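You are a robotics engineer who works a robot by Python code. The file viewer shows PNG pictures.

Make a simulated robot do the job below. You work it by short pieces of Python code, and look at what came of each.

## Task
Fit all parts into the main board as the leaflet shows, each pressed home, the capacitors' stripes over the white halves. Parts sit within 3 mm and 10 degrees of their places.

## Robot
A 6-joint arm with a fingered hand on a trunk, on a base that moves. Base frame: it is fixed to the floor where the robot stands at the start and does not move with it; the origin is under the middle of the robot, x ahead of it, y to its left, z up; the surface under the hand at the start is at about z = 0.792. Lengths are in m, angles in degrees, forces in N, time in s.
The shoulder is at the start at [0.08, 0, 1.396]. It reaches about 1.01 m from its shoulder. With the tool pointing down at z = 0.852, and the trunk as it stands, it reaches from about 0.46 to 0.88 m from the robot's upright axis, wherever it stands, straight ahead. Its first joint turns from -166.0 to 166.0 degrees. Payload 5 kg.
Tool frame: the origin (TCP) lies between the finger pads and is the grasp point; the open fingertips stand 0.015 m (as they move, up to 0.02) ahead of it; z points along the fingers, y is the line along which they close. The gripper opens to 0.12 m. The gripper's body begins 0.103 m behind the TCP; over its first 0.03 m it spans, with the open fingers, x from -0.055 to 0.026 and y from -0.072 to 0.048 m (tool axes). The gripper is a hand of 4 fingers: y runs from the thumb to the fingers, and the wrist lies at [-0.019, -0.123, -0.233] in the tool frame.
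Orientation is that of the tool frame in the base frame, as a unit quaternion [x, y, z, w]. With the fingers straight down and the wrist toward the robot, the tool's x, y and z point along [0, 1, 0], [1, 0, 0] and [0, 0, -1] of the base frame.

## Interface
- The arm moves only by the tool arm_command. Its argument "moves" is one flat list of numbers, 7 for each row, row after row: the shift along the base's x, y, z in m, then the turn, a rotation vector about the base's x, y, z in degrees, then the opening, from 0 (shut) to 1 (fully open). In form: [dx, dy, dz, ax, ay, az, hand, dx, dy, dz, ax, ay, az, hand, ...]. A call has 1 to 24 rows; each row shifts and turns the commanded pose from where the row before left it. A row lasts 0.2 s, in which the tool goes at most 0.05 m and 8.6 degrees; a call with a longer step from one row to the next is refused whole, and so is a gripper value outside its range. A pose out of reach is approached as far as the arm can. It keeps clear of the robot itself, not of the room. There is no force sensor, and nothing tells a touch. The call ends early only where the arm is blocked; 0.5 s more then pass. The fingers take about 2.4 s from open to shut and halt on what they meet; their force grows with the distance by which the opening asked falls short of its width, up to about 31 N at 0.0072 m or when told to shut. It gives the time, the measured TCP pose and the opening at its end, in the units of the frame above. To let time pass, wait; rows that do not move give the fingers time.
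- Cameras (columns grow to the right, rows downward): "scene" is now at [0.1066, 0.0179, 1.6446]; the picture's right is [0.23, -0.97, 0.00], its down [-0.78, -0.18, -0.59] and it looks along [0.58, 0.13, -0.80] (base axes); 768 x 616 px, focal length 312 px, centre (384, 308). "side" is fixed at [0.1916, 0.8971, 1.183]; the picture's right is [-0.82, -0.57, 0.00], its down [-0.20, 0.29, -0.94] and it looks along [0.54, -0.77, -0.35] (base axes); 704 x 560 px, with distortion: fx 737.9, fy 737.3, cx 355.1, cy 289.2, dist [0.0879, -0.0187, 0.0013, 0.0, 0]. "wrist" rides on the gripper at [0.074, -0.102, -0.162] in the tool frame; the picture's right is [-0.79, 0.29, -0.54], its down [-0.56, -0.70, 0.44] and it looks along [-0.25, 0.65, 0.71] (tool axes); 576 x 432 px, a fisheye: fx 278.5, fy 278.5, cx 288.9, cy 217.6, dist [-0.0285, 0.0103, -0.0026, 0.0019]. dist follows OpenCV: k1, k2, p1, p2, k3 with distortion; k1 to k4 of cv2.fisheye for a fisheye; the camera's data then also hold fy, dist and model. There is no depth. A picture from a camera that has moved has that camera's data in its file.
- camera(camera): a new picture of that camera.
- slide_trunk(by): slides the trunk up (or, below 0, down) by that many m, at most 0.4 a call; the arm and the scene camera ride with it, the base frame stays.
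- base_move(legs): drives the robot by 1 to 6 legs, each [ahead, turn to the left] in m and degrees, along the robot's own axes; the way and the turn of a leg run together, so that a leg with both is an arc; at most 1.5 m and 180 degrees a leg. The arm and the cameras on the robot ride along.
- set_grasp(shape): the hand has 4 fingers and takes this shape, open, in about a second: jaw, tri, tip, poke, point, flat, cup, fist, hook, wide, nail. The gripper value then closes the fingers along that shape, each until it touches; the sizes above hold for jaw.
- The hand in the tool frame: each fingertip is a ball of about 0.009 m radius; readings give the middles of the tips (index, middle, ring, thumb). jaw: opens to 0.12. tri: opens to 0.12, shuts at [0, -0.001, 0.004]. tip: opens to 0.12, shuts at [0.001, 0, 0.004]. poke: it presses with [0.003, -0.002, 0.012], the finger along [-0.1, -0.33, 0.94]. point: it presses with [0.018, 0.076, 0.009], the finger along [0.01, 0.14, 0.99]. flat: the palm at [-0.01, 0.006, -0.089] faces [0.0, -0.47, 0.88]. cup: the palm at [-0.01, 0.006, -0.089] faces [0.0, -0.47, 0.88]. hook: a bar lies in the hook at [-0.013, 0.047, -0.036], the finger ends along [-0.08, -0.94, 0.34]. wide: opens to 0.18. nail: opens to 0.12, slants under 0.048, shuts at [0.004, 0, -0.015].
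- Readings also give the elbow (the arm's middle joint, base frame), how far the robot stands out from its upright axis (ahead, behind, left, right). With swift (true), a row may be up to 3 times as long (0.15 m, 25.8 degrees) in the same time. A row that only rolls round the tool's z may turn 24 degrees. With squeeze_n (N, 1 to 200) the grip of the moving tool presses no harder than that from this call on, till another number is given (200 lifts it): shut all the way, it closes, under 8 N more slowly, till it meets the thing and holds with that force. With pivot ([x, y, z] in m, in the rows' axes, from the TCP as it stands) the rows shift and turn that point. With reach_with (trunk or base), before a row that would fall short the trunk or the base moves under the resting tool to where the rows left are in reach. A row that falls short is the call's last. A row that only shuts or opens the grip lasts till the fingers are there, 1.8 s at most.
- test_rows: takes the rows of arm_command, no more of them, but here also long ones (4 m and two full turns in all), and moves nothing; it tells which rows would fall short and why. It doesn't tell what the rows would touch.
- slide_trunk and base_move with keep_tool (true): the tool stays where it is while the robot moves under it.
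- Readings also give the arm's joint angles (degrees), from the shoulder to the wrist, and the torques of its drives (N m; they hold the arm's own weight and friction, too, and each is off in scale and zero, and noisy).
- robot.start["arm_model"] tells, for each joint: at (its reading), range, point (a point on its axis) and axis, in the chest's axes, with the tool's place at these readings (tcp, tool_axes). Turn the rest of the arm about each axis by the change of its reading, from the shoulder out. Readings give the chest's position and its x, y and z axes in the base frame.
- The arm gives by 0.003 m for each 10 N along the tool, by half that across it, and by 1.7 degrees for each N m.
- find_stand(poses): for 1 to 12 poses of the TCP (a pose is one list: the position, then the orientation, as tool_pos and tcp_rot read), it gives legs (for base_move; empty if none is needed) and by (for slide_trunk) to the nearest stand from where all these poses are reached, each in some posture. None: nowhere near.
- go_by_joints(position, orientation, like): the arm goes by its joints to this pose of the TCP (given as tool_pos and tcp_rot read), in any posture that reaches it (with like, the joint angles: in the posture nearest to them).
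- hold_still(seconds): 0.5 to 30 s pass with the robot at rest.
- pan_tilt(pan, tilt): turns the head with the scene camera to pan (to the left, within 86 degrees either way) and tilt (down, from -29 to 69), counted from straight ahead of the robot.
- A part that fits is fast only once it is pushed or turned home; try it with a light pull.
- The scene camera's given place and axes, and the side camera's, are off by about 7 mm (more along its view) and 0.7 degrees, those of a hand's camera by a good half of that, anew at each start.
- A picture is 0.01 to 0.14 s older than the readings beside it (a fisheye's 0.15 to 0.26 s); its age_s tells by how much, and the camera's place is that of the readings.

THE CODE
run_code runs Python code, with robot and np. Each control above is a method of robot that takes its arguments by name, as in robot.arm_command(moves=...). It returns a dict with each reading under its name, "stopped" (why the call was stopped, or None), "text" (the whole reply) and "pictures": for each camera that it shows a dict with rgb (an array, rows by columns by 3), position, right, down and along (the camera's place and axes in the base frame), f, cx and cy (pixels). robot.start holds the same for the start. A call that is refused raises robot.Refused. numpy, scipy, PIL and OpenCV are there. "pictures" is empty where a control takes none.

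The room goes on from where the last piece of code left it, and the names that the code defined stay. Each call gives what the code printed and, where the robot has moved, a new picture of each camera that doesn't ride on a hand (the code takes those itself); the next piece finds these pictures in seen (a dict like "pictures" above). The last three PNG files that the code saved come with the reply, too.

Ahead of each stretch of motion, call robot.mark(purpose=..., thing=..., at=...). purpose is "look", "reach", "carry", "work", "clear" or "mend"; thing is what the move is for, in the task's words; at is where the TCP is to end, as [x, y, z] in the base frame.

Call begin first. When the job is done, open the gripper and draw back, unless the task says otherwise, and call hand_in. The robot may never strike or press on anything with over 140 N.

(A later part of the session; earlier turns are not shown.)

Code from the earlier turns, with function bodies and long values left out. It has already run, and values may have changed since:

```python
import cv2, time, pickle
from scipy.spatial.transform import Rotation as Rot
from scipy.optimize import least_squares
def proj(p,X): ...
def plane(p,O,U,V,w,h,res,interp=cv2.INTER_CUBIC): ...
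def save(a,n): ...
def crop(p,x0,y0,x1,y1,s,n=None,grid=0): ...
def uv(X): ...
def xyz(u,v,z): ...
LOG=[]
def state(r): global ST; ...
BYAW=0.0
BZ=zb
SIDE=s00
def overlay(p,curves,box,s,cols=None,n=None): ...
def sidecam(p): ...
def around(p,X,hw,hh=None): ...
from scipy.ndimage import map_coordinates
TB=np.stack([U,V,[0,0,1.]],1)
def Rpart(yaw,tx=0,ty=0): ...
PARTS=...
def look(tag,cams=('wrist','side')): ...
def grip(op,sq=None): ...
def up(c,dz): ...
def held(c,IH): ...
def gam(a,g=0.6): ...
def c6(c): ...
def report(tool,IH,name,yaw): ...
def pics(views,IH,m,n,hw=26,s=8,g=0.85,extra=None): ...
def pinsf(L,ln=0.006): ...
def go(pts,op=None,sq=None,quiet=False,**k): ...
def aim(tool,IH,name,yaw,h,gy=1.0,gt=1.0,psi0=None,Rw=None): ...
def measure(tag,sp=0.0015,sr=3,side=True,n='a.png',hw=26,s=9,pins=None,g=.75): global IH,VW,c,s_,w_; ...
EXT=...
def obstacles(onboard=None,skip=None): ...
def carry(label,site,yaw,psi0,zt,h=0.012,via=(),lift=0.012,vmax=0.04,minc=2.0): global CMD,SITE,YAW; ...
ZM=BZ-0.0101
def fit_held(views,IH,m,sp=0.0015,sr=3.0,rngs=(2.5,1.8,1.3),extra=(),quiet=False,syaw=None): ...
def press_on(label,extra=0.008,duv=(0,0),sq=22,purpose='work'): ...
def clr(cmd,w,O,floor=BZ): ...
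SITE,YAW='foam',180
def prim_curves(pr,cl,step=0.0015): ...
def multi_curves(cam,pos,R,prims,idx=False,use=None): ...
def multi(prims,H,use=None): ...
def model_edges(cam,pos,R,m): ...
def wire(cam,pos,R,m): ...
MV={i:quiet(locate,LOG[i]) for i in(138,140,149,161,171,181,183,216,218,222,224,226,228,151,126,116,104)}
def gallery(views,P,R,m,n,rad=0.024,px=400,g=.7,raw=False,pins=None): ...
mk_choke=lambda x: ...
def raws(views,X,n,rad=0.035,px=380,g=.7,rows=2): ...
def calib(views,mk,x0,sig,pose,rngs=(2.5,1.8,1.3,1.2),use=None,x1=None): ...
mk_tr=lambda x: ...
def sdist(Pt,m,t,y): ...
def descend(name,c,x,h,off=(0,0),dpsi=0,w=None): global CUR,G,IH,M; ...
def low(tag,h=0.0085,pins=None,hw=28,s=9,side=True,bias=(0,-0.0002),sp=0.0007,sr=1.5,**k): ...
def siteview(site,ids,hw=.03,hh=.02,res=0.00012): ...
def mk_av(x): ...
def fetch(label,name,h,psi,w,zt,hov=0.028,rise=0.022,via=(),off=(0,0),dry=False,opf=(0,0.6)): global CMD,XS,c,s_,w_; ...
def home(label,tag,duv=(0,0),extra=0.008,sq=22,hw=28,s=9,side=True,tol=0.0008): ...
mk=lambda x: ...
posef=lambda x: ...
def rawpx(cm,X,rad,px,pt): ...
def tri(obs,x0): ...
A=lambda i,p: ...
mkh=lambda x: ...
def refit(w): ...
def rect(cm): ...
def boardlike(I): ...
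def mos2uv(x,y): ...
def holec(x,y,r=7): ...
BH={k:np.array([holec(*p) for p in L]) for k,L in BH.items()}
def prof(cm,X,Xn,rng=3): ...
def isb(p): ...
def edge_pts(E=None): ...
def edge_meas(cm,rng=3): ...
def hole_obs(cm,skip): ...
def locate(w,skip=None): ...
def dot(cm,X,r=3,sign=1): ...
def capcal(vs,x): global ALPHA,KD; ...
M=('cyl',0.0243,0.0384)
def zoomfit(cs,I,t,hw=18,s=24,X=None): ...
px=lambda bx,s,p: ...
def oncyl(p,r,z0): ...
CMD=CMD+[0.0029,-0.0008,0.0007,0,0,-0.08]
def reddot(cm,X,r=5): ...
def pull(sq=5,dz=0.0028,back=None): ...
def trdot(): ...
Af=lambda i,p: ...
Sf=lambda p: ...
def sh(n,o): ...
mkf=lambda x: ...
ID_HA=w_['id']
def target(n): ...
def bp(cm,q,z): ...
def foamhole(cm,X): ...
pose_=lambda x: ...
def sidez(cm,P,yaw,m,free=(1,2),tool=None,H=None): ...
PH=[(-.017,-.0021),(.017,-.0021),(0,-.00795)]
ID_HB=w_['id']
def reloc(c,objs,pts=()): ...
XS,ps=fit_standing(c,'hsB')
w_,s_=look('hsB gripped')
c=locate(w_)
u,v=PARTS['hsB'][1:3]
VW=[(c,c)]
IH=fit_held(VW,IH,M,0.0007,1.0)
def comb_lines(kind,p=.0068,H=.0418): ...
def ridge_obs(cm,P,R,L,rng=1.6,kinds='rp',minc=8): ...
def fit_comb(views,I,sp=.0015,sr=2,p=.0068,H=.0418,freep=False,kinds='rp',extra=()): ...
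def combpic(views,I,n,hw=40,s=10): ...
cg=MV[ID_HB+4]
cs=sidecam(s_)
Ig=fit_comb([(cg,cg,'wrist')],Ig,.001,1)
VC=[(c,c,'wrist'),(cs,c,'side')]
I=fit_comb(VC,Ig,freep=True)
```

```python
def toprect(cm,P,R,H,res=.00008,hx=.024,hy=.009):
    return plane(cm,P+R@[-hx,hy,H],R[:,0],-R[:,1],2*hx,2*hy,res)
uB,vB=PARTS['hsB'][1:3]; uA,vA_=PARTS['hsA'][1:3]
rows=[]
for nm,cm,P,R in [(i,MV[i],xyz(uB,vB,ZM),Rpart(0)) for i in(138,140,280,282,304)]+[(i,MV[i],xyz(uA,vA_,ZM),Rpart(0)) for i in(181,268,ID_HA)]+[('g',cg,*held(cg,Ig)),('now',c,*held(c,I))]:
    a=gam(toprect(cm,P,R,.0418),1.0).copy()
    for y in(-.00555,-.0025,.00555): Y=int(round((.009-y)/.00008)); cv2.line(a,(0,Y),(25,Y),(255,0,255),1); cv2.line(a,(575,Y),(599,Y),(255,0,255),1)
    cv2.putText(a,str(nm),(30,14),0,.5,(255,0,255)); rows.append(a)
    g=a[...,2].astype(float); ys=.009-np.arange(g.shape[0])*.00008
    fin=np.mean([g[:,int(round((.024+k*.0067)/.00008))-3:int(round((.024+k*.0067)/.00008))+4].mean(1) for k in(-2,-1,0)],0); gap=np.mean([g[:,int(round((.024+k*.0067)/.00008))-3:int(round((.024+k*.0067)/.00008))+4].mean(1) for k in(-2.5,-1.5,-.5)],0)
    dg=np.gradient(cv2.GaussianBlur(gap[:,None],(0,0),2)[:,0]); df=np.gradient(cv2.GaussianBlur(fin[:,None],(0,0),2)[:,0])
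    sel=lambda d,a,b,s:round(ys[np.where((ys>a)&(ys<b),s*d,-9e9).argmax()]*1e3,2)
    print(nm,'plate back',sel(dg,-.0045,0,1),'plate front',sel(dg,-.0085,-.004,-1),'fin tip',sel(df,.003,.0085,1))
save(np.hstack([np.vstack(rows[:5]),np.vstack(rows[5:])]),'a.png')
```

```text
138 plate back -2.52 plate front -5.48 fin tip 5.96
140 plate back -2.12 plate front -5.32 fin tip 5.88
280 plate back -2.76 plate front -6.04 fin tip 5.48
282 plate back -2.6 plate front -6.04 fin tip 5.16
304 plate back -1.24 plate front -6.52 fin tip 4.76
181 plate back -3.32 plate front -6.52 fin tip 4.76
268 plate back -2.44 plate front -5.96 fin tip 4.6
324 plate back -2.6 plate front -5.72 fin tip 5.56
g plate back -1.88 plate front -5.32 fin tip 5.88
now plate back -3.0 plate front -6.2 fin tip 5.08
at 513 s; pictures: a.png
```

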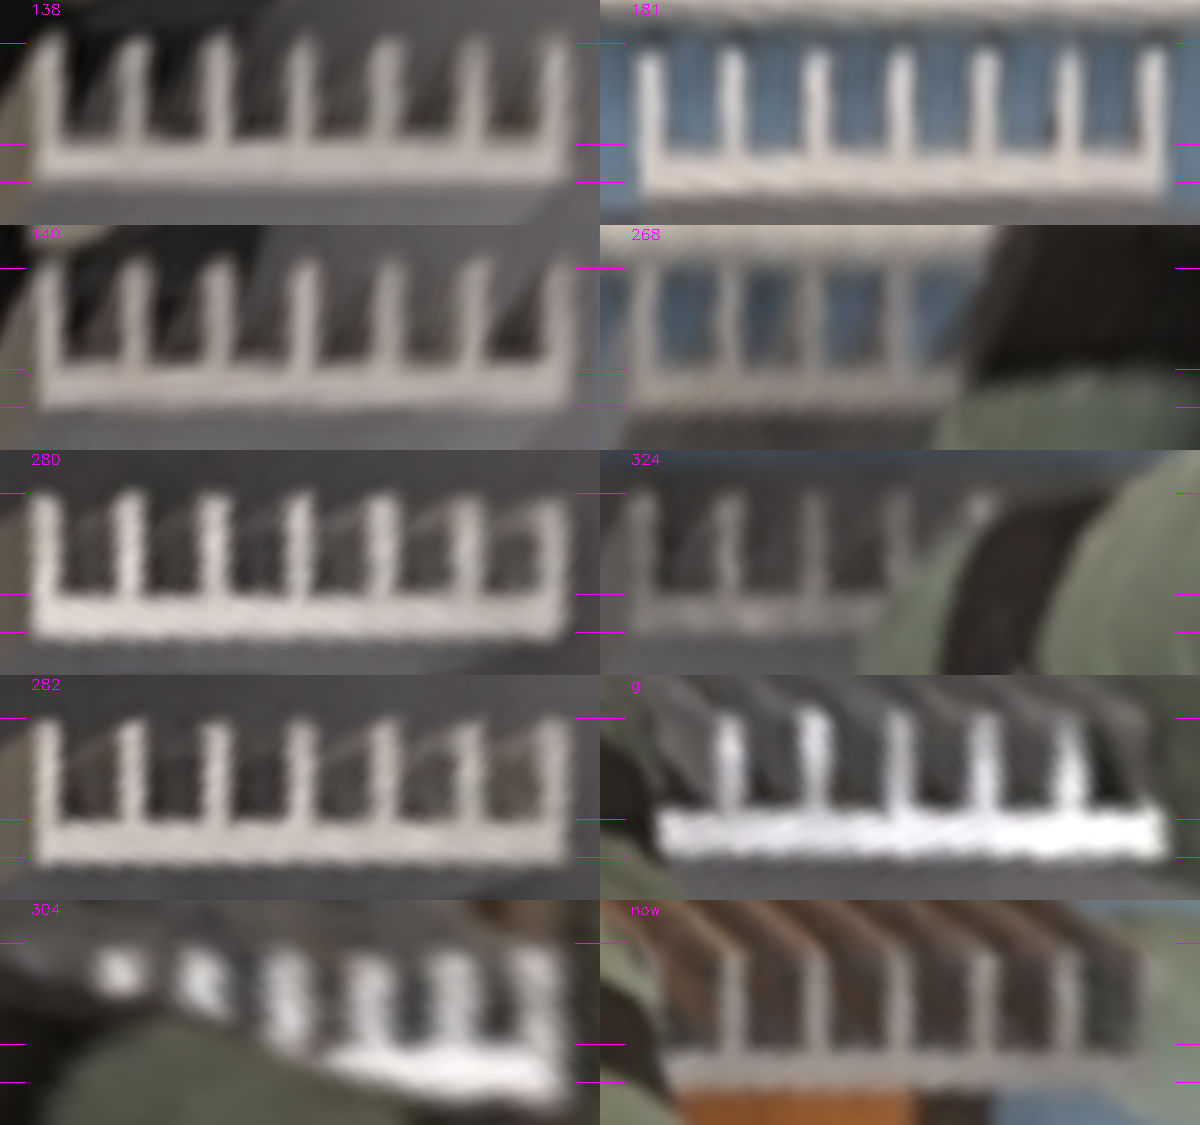

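```python
def comb_lines(kind,p=.00672,H=.0418):
    L=[]
    for k in range(-2,3):
        L.append((np.array([[k*p,y,H] for y in np.linspace(-.001,.0042,4)]),'r'))
        if kind=='side': L.append((np.array([[k*p,.0054,z] for z in np.linspace(.003,.038,9)]),'r'))
    for k in range(-2,2): L.append((np.array([[(k+.5)*p+d+(.0006 if kind=='side' else 0),-.0026,H] for d in(-.0005,.0005)]),'e'))
    if kind=='wrist': L.append((np.array([[x,-.0056,H] for x in np.linspace(-.012,.008,7)]),'e'))
    if kind=='side':
        for k in range(-2,4): L.append((np.array([[k*p+d,.0054,0] for d in(-.0002,.0002)]),'b'))
    return L
_ridge0=ridge_obs
def ridge_obs(cm,P,R,L,rng=1.6,kinds='reb',minc=8):
    out=[_ridge0(cm,P,R,L,rng,'r',minc)]; im=cv2.GaussianBlur(cm['rgb'].astype(np.float32),(0,0),.5); ts=np.arange(-rng-.5,rng+.51,.25); o=[]
    for e,kd in L:
        if kd=='r' or kd not in kinds: continue
        q=proj(cm,P+e@R.T); tg=np.gradient(q,axis=0); tg/=np.linalg.norm(tg,axis=1)[:,None]; nr=np.stack([-tg[:,1],tg[:,0]],1)
        for j in range(len(e)):
            dr=nr[j]
            if kd=='b': dr=proj(cm,P+R@(e[j]+[0,0,.001]))-q[j]; dr/=np.linalg.norm(dr)
            pr=np.stack([map_coordinates(im[...,k],(q[j]+ts[:,None]*dr)[:,::-1].T,order=3,mode='nearest') for k in range(3)],1); dd=pr[4:]-pr[:-4]
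            g=np.linalg.norm(dd,axis=1) if kd=='e' else dd[:,2]-dd[:,0]*.6; k=g.argmax()
            if k in(0,len(g)-1) or g[k]<minc: continue
            t=ts[2+k]+.25*(g[k-1]-g[k+1])/(2*(g[k-1]-2*g[k]+g[k+1])-1e-9); o.append([*e[j],*(q[j]+t*dr),*dr,1 if kd=='e' else 2])
    return np.vstack(out+[np.array(o).reshape(-1,8)])
for H_ in(.0418,.042):
  for kinds in('re','reb'):
    I=fit_comb(VC,(np.array([.0025,-.0025,.0396]),Ig[1]),p=.00672,H=H_,kinds=kinds); report(c,I,SITE,YAW); print(I[0]*1e3)
for cm,t,kd in VC:
    P,R=held(c,I); o=ridge_obs(cm,P,R,comb_lines(kd,.00672,.042),1.2); r_=((proj(cm,P+o[:,:3]@R.T)-o[:,3:5])*o[:,5:7]).sum(1); print(kd,[(k,r_[o[:,7]==k].round(2).tolist()) for k in(1,2)])
combpic(VC,I,'a.png',hw=36,s=12)
```

```text
comb shift [ 0.52 -0.37  0.2 ] [-0.6  0.5  0.5] pitch 6.72 sd [0.13 0.12 0.11 0.29 0.5  0.28] [(35, np.float64(0.15)), (71, np.float64(0.08))]
hs1 foot off mm (u,v,z) [-1.99 -0.89 11.95] yaw off -0.6 lean of axis to u,v deg [0.8 0.1]
[ 3.29799464 -2.54677744 39.79428409]
comb shift [ 0.35 -0.23  0.2 ] [-1.1 -0.3  0.6] pitch 6.72 sd [0.12 0.1  0.12 0.15 0.27 0.27] [(35, np.float64(0.13)), (81, np.float64(0.08))]
hs1 foot off mm (u,v,z) [-1.36 -0.5  11.94] yaw off -0.7 lean of axis to u,v deg [-0.1 -0.4]
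[ 2.68486458 -2.13739392 39.79892898]
comb shift [ 0.52 -0.37  0.39] [-0.6  0.5  0.5] pitch 6.72 sd [0.14 0.12 0.11 0.29 0.5  0.28] [(35, np.float64(0.15)), (71, np.float64(0.08))]
hs1 foot off mm (u,v,z) [-1.99 -0.9  11.75] yaw off -0.6 lean of axis to u,v deg [0.8 0.1]
[ 3.30166278 -2.54919966 39.99190618]
comb shift [ 0.28 -0.17  0.4 ] [-1.4 -0.7  0.5] pitch 6.72 sd [0.12 0.1  0.12 0.15 0.27 0.27] [(35, np.float64(0.13)), (81, np.float64(0.09))]
hs1 foot off mm (u,v,z) [-1.09 -0.34 11.74] yaw off -0.6 lean of axis to u,v deg [-0.5 -0.6]
[ 2.41801734 -1.96387766 39.99739731]
wrist [(1, [0.03, -0.23, 0.17, 0.04, 0.19, -0.12, 0.11, -0.04, -0.13, -0.19, -0.33, -0.51, -0.19, -0.1, -0.04]), (2, [])]
side [(1, [-0.11, -0.11, 0.01, 0.07, 0.11, 0.26, 0.24, 0.31]), (2, [-0.1, 0.04, 0.11, 0.31, -0.09, 0.0, -0.23, -0.09, -0.32, -0.23])]
at 513 s; pictures: a.png
```

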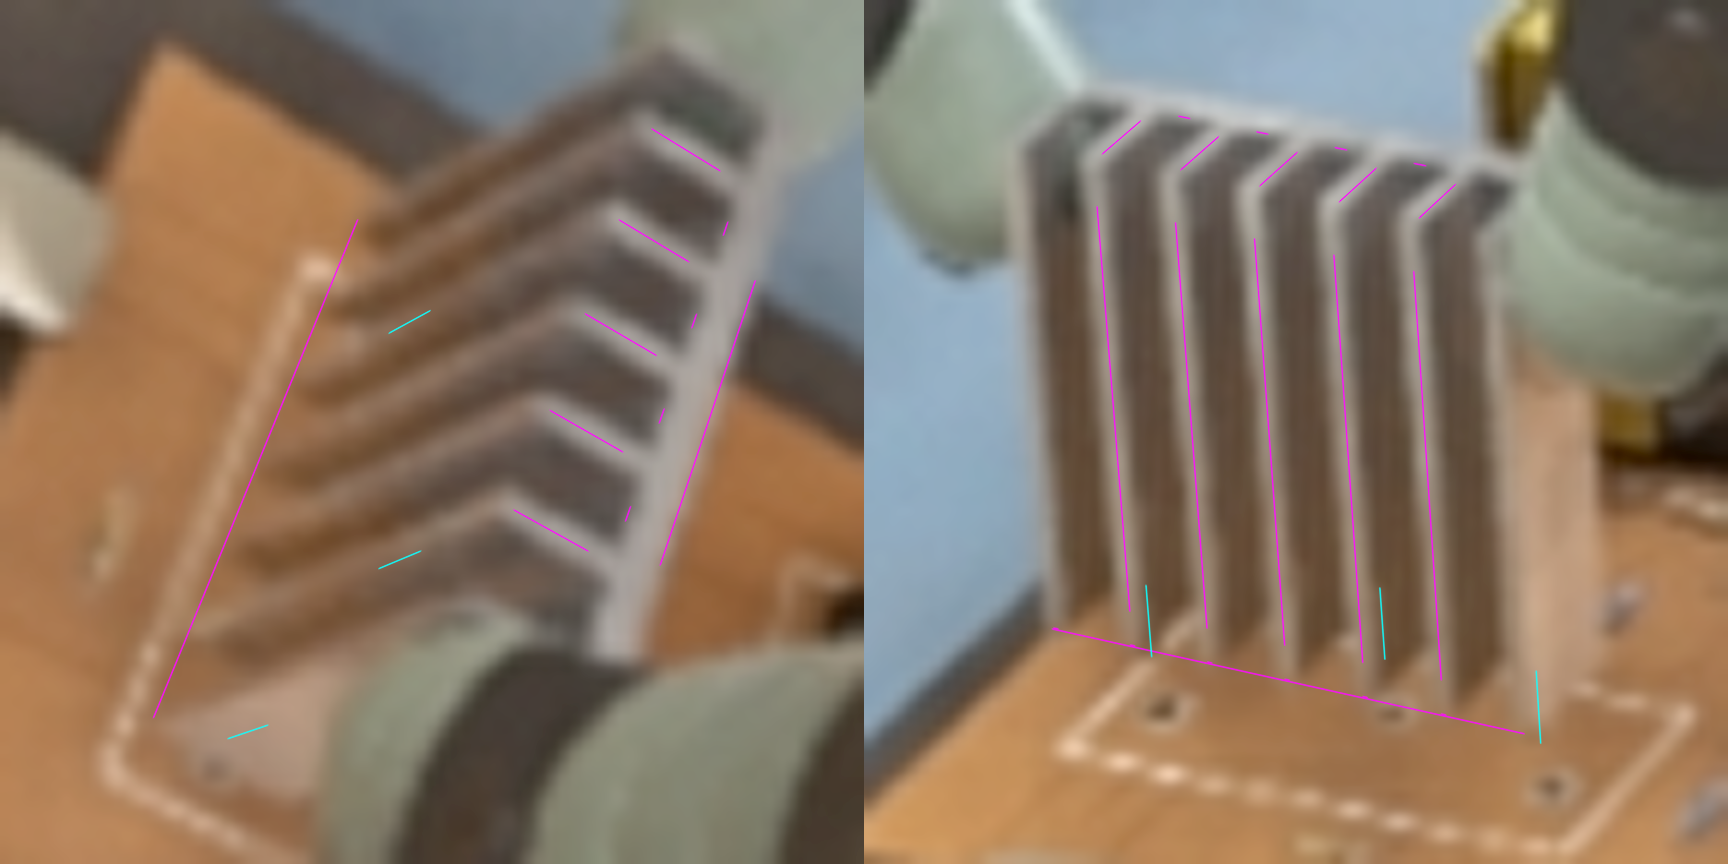

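```python
IH=fit_comb(VC,(np.array([.0025,-.0025,.0396]),Ig[1]),p=.00672,H=.0418,kinds='reb')
t=aim(c,IH,SITE,YAW,0.0082,gt=0.5); t[:2]+=[0,-0.0001]; print((t-CMD).round(4)); go([t],vmax=0.005,wmax=4)
def mcomb(tag,sp=.0007,sr=1.2,n='a.png'):
    global w_,s_,c,cs,VC,VW
    w_,s_=look(tag); c=locate(w_); cs=sidecam(s_); VC=[(c,c,'wrist'),(cs,c,'side')]; VW=[(c,c),(cs,c)]
    I=fit_comb(VC,IH,sp,sr,p=.00672,H=.0418,kinds='reb'); out=report(c,I,SITE,YAW); combpic(VC,I,n,hw=40,s=11); print([ST['fingertips'][i] for i in(0,3)],clr(np.r_[uv(c['tp']),CMD[3:]],-2*(ST['fingertips'][3][1]+.009),[o for o in obstacles() if o[0]=='big'])[0]); return I,out
IH,(d,yw,ln)=mcomb('hs1 low')
save(np.hstack([gam(crop(s_,*around(SIDE,xyz(*BH['hs1'][k],BZ+.002),10),30),.9) for k in(0,2)]),'b.png')
```

```text
comb shift [ 0.35 -0.23  0.2 ] [-1.1 -0.3  0.6] pitch 6.72 sd [0.12 0.1  0.12 0.15 0.27 0.27] [(35, np.float64(0.13)), (81, np.float64(0.08))]
[ 1.400e-03  6.000e-04 -3.800e-03  6.610e-01 -1.977e-01  4.190e-02]
t 514.0 cmd [-301.9  745.2  852. ] [-0.9 -0.6  0.3] err [-3.1  2.5 -1.5] w 0.0366 tq [2.16, 23.88, -1.99, 10.99, -1.39, 0.81, 0.08] trunk 0.147
loc corners 5 foam 0 holes 0 edges [34  0  0 12] dev [-2.77  3.34 -1.47] [-0.01 -0.04 -0.04] sd [0.24 0.11 0.4 ] med 0.13
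comb shift [-0.17  0.03  0.4 ] [ 0.4  0.2 -0.1] pitch 6.72 sd [0.12 0.1  0.11 0.19 0.33 0.26] [(35, np.float64(0.12)), (77, np.float64(0.07))]
hs1 foot off mm (u,v,z) [ 0.06 -0.25  7.66] yaw off -0.1 lean of axis to u,v deg [0.2 0.2]
[[0.0008, 0.0257, 0.0051], [-0.0003, -0.0292, 0.0025]] [(7.1, 'big')]
at 514 s; pictures: scene, side, a.png, b.png
```

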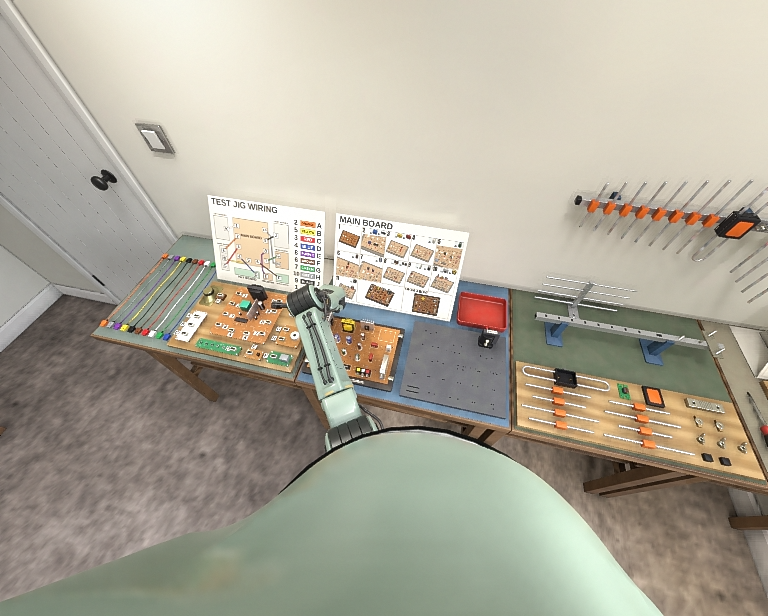

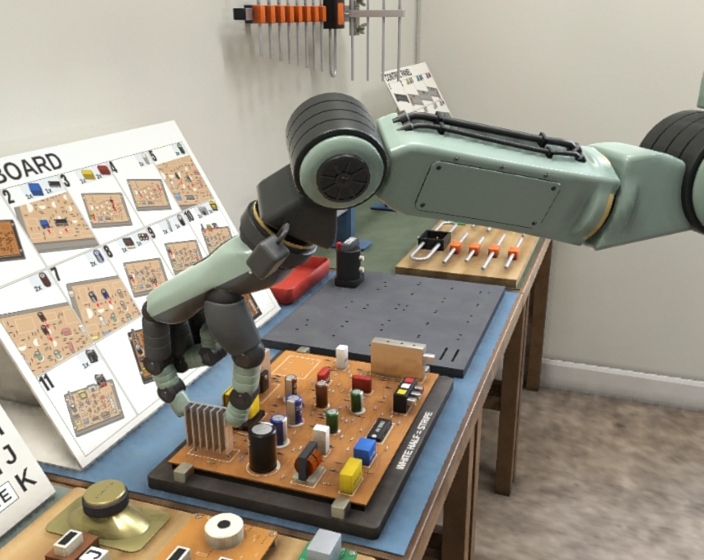

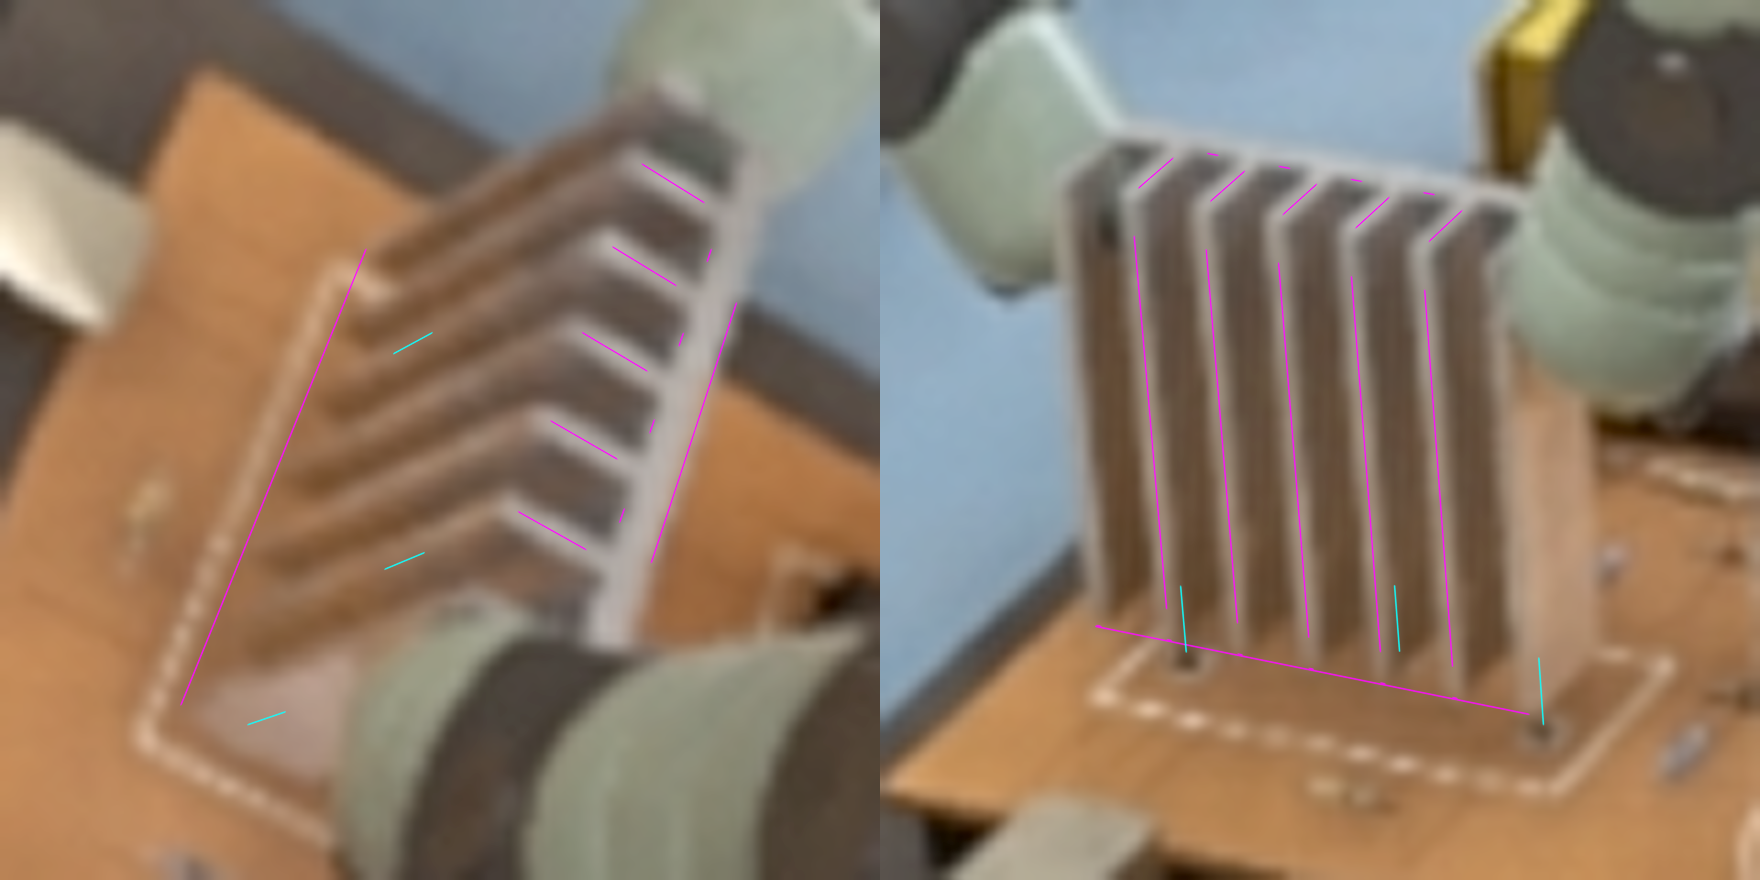

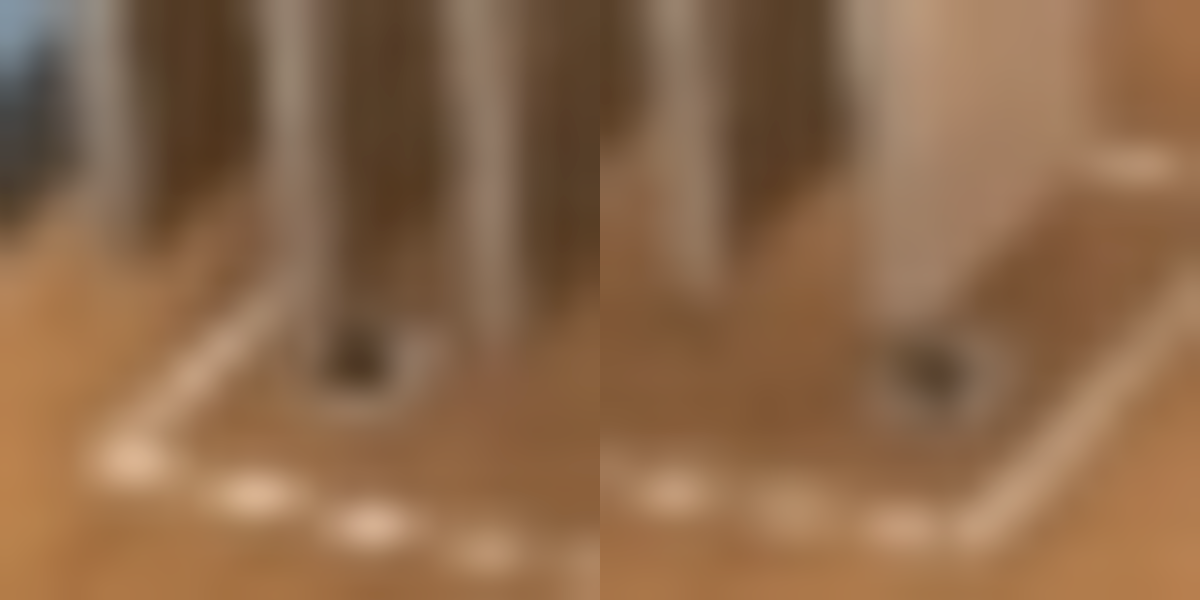

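```python
DEVF=uv(c['tp'])-CMD[:3]
b=CMD+[0.0001,-0.0001,-(d[2]-0.0023),0,0,0]
robot.mark(purpose='work',thing='heat sink',at=xyz(*up(b,-0.0023)[:3]).tolist())
go([b],vmax=0.003,ease=False)
I,(d,yw,ln)=mcomb('hs1 entry',sp=.001,sr=2); print('load',round((uv(c['tp'])[2]-CMD[2]-DEVF[2])/0.0003,1))
```

```text
t 515.1 cmd [-301.8  745.1  846.6] [-0.9 -0.6  0.3] err [-3.3  3.1  1. ] w 0.0365 tq [2.41, 21.29, -1.83, 9.27, -1.31, 0.43, 0.05] trunk 0.147
loc corners 4 foam 0 holes 0 edges [34  0  0 11] dev [-2.98  3.81  0.91] [ 0.02 -0.01 -0.07] sd [0.3  0.12 0.42] med 0.06
comb shift [ 0.   -0.2  -0.61] [ 0.2 -0.4 -0.2] pitch 6.72 sd [0.13 0.1  0.12 0.2  0.34 0.29] [(35, np.float64(0.08)), (76, np.float64(0.06))]
hs1 foot off mm (u,v,z) [ 0.12 -0.18  5.29] yaw off 0.1 lean of axis to u,v deg [-0.2  0.4]
[[0.0008, 0.0257, 0.0051], [-0.0003, -0.0292, 0.0025]] [(5.4, 'big')]
load 7.9
at 516 s; pictures: scene, side, a.png
```

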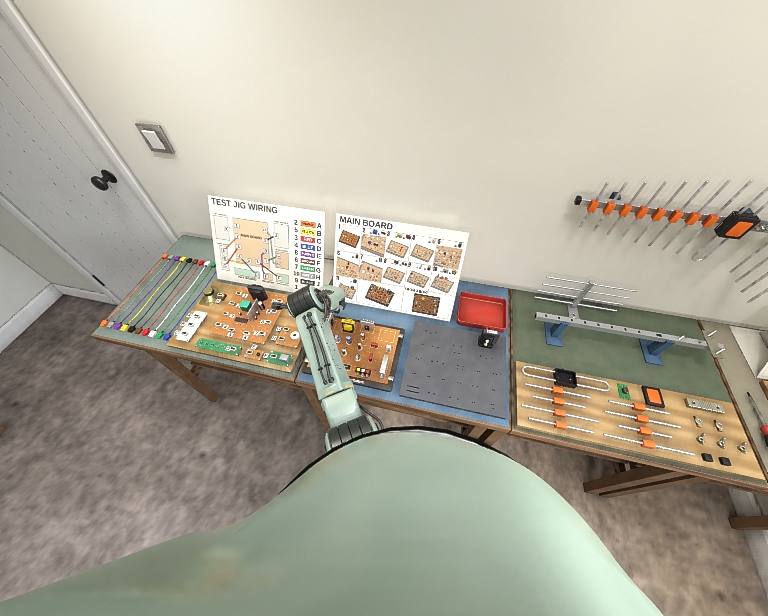

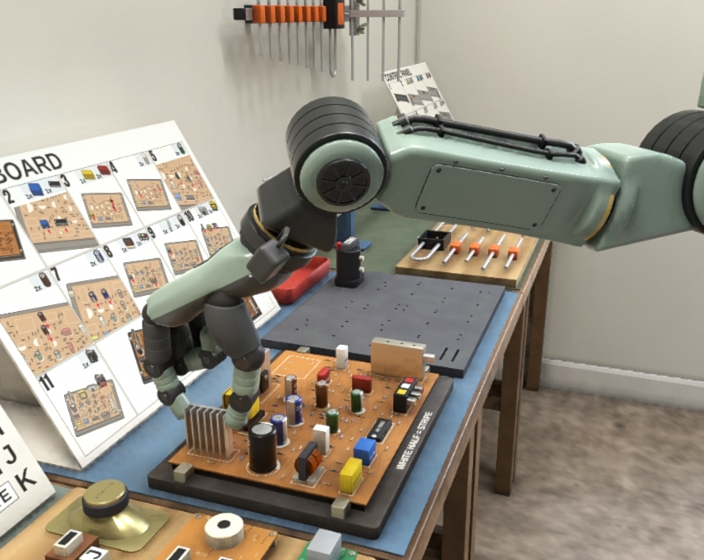

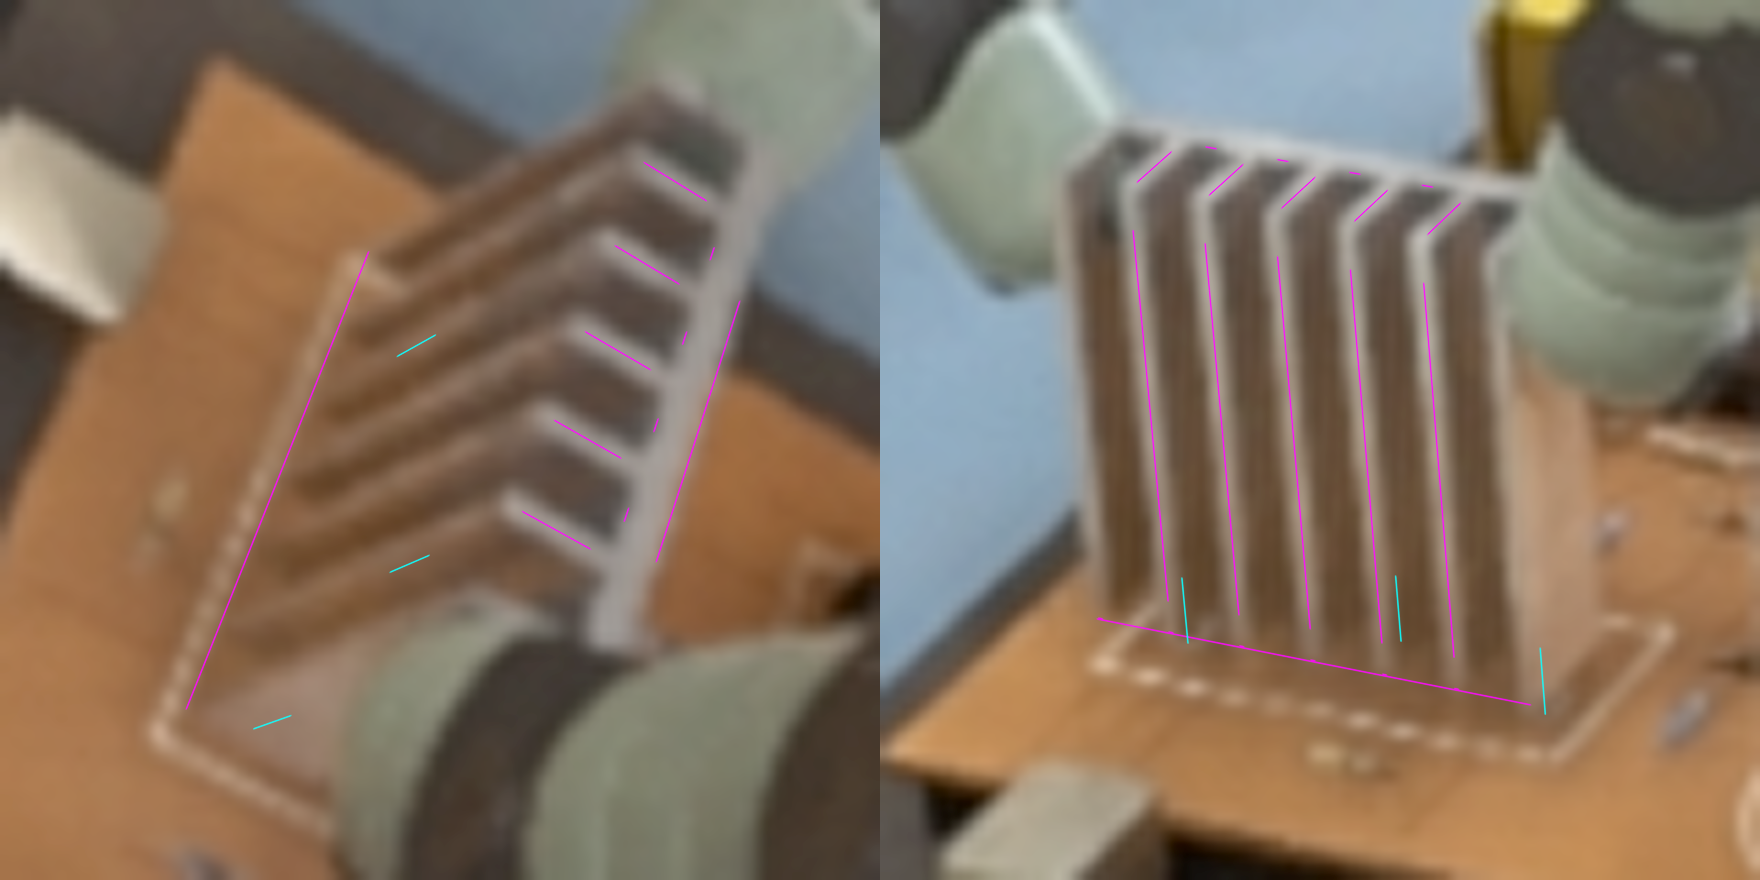

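```python
press_on('heat sink',extra=0.0092,duv=(0.0004,-0.0011),sq=26)
IH_keep=IH; IH=(IH[0]-[0,0,0.0015],IH[1])
I,(d,yw,ln)=mcomb('hs1 pressed',sp=.0015,sr=2); IH=IH_keep; print('load',round((uv(c['tp'])[2]-CMD[2]-DEVF[2])/0.0003,1), I[0]*1e3)
save(np.hstack([gam(crop(LOG[i],*around(SIDE,target('big')+xyz(0,.012,.035),30),12),.7) for i in(-3,-1)]),'b.png')
```

```text
t 516.8 cmd [-301.4  744.   835.1] [-0.9 -0.6  0.3] err [-3.3  3.5  6.3] w 0.0339 tq [1.74, 15.38, -2.17, 5.61, -0.52, -0.06, -0.16] trunk 0.147
loc corners 0 foam 0 holes 0 edges [31  0  0 11] dev [-2.2   5.05  5.56] [ 0.05  0.01 -0.18] sd [0.67 0.19 1.  ] med None
comb shift [ 2.35 -0.89 -1.11] [ 1.3 -0.2 -0.5] pitch 6.72 sd [0.16 0.12 0.14 0.2  0.35 0.33] [(28, np.float64(0.2)), (76, np.float64(0.1))]
hs1 foot off mm (u,v,z) [-1.19 -1.17  0.47] yaw off 0.3 lean of axis to u,v deg [0.1 1.4]
[[0.0047, 0.025, 0.0057], [0.0016, -0.0289, 0.0024]] [(2.3, 'big')]
load 23.4 [ 4.88204873 -3.87892168 37.5895677 ]
at 517 s; pictures: scene, side, a.png, b.png
```

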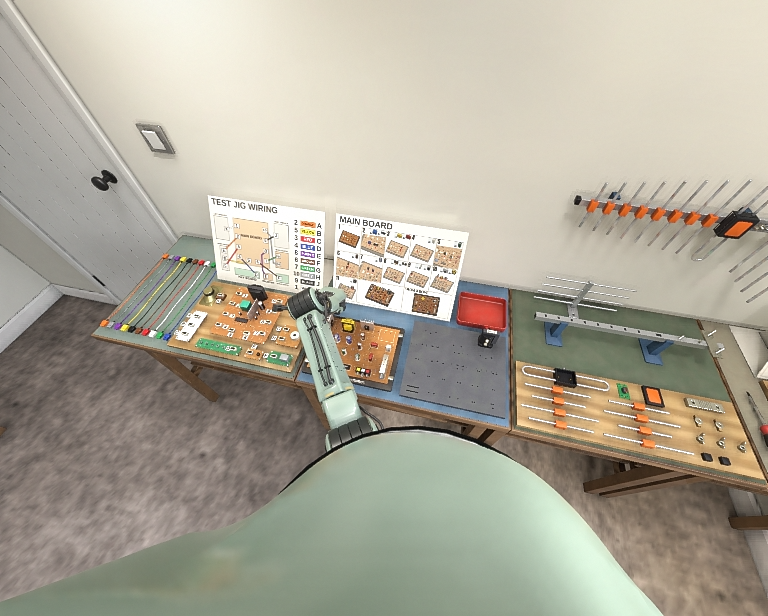

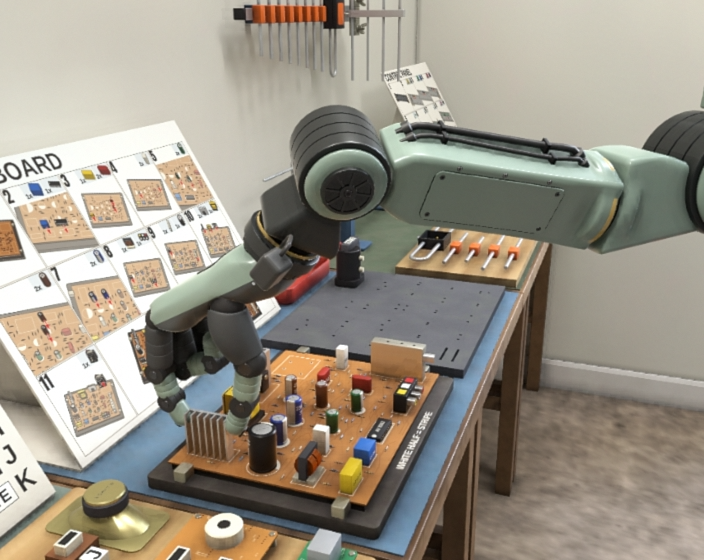

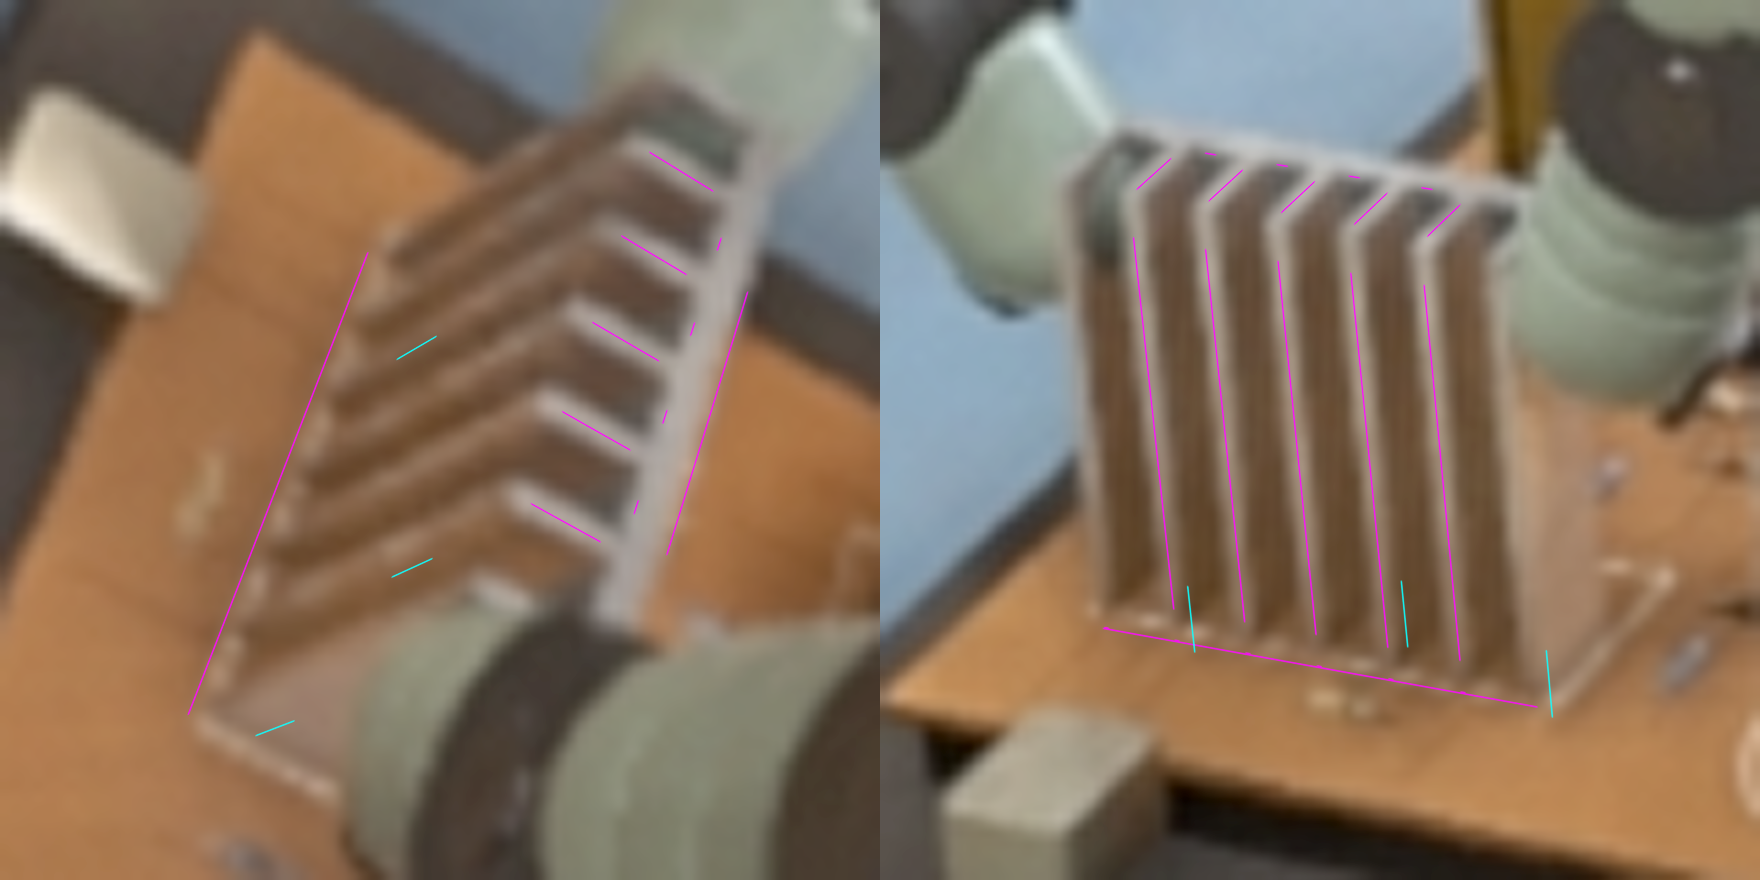

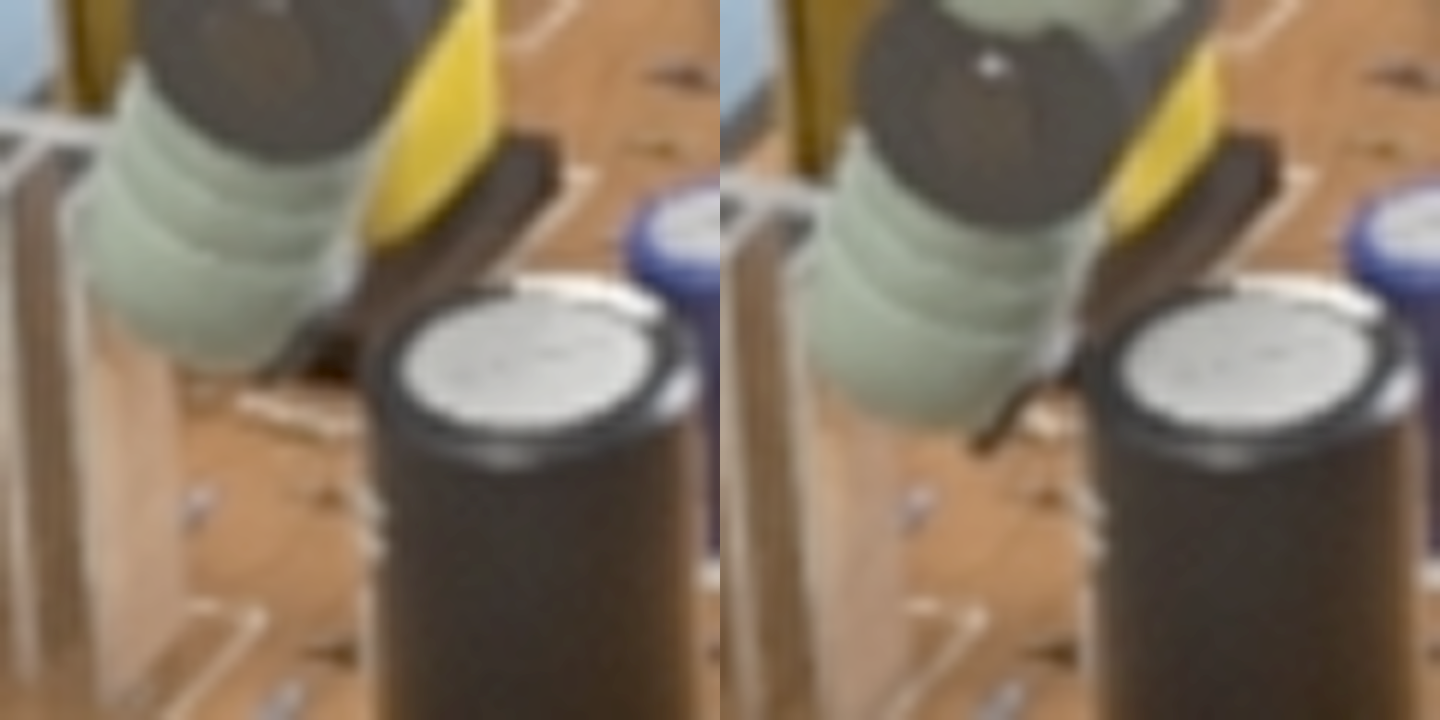

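```python
def side_comb(cs,z0=0.0005,uv0=(0.0001,-0.0002),suv=.00025,n=None):
    x=np.array([*uv0,z0,0,0,0]); pose=lambda x:(target('hs1')+xyz(*x[:3]),Rpart(90+BYAW+x[5],-x[4],x[3]))
    for rng in(2,1.5,1.2):
        o=ridge_obs(cs,*pose(x),comb_lines('side',.00672,.0418),rng,'re')
        f=lambda x:np.r_[((proj(cs,pose(x)[0]+o[:,:3]@pose(x)[1].T)-o[:,3:5])*o[:,5:7]).sum(1)/.2,(x[:2]-uv0)/suv*3,x[3:]/2]
        s=least_squares(f,x,loss='cauchy',f_scale=2,x_scale=[.001]*3+[1]*3); x=s.x
    print('foot',(x[:3]*1e3).round(2),'lean u,v',x[3:5].round(2),'yaw',x[5].round(2),'ends z (front,back)',((x[2]+np.array([1,-1])*.017*np.radians(x[4]))*1e3).round(2),'sd z',(np.sqrt(np.linalg.inv(s.jac.T@s.jac)[2,2])*1e3).round(2),len(o),np.median(abs(s.fun)).round(2))
    return x
for i,z0 in((-5,.0077),(-3,.0053),(-1,.0005)): print(LOG[i]['tag'],end=' '); side_comb(sidecam(LOG[i]),z0)
```

```text
hs1 low foot [ 0.12 -0.23  7.67] lean u,v [0.03 0.26] yaw 0.02 ends z (front,back) [7.75 7.59] sd z 0.2 73 0.23
hs1 entry foot [ 0.1  -0.21  5.34] lean u,v [-0.23  0.45] yaw 0.06 ends z (front,back) [5.47 5.21] sd z 0.21 72 0.22
hs1 pressed foot [ 0.11 -0.21  0.03] lean u,v [-0.69  0.5 ] yaw 0.42 ends z (front,back) [ 0.18 -0.12] sd z 0.22 72 0.22
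at 517 s; pictures: none, as the robot has not moved
```

```python
pull(back=(0.0,0.0010))
w_,s_=look('hs1 pulled'); c=locate(w_); x=side_comb(sidecam(s_)); print('load',round((uv(c['tp'])[2]-CMD[2]-DEVF[2])/0.0003,1),ST['width'],[ST['fingertips'][i] for i in(0,3)])
cm_=np.r_[uv(c['tp']),CMD[3:]]; Ob=[o for o in obstacles() if o[0]=='big']
for dz,dv,w in((0,0,.039),(0.003,.001,.044),(0.006,.002,.05),(0.01,.002,.052)): print(dz,w,clr(cm_+[0,dv,dz,0,0,0],w,Ob)[0])
```

```text
t 518.8 cmd [-301.4  745.   845.5] [-0.9 -0.6  0.3] err [-1.1  2.5 -2.3] w 0.0338 tq [2.82, 23.15, -2.01, 11.44, -1.48, 0.73, 0.08] trunk 0.147
loc corners 4 foam 0 holes 0 edges [34  0  0 11] dev [-1.74  3.22 -1.93] [-0.01 -0.07  0.07] sd [0.3  0.12 0.41] med 0.13
foot [ 0.14 -0.27  0.41] lean u,v [1.95 0.32] yaw -0.03 ends z (front,back) [0.5  0.31] sd z 0.21 72 0.25
load -1.5 0.0361 [[-0.0003, 0.0259, 0.0049], [0.0012, -0.0314, 0.004]]
0 0.039 [(3.7, 'big')]
0.003 0.044 [(3.9, 'big')]
0.006 0.05 [(4.1, 'big')]
0.01 0.052 [(5.2, 'big')]
at 519 s; pictures: scene, side
```

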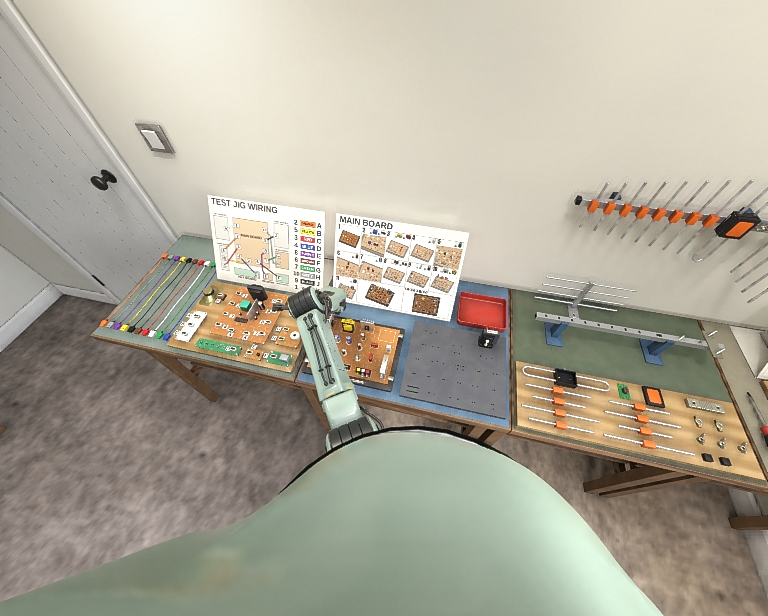

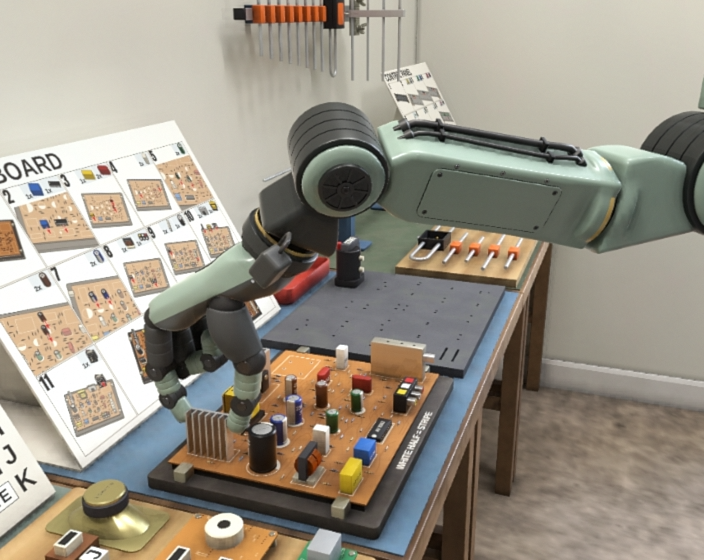

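```python
robot.mark(purpose='work',thing='heat sink',at=xyz(*up(CMD,-0.002)[:3]).tolist())
go([CMD+[-0.0011,0,-0.002,0,0,0],CMD+[-0.0004,-0.0006,-0.0078,0,0,0]],vmax=0.003,sq=22,quiet=True)
w_,s_=look('hs1 pressed2'); x=side_comb(sidecam(s_)); print([ST['fingertips'][i] for i in(0,3)],((uv(np.array(ST['tool_pos']))-CMD[:3])*1e3).round(1))
```

```text
foot [ 0.12 -0.23  0.26] lean u,v [-0.02  0.44] yaw 0.17 ends z (front,back) [0.39 0.14] sd z 0.21 73 0.2
[[0.0007, 0.0245, 0.0052], [0.0013, -0.0286, 0.0024]] [-2.   2.1  4.6]
at 521 s; pictures: scene, side
```

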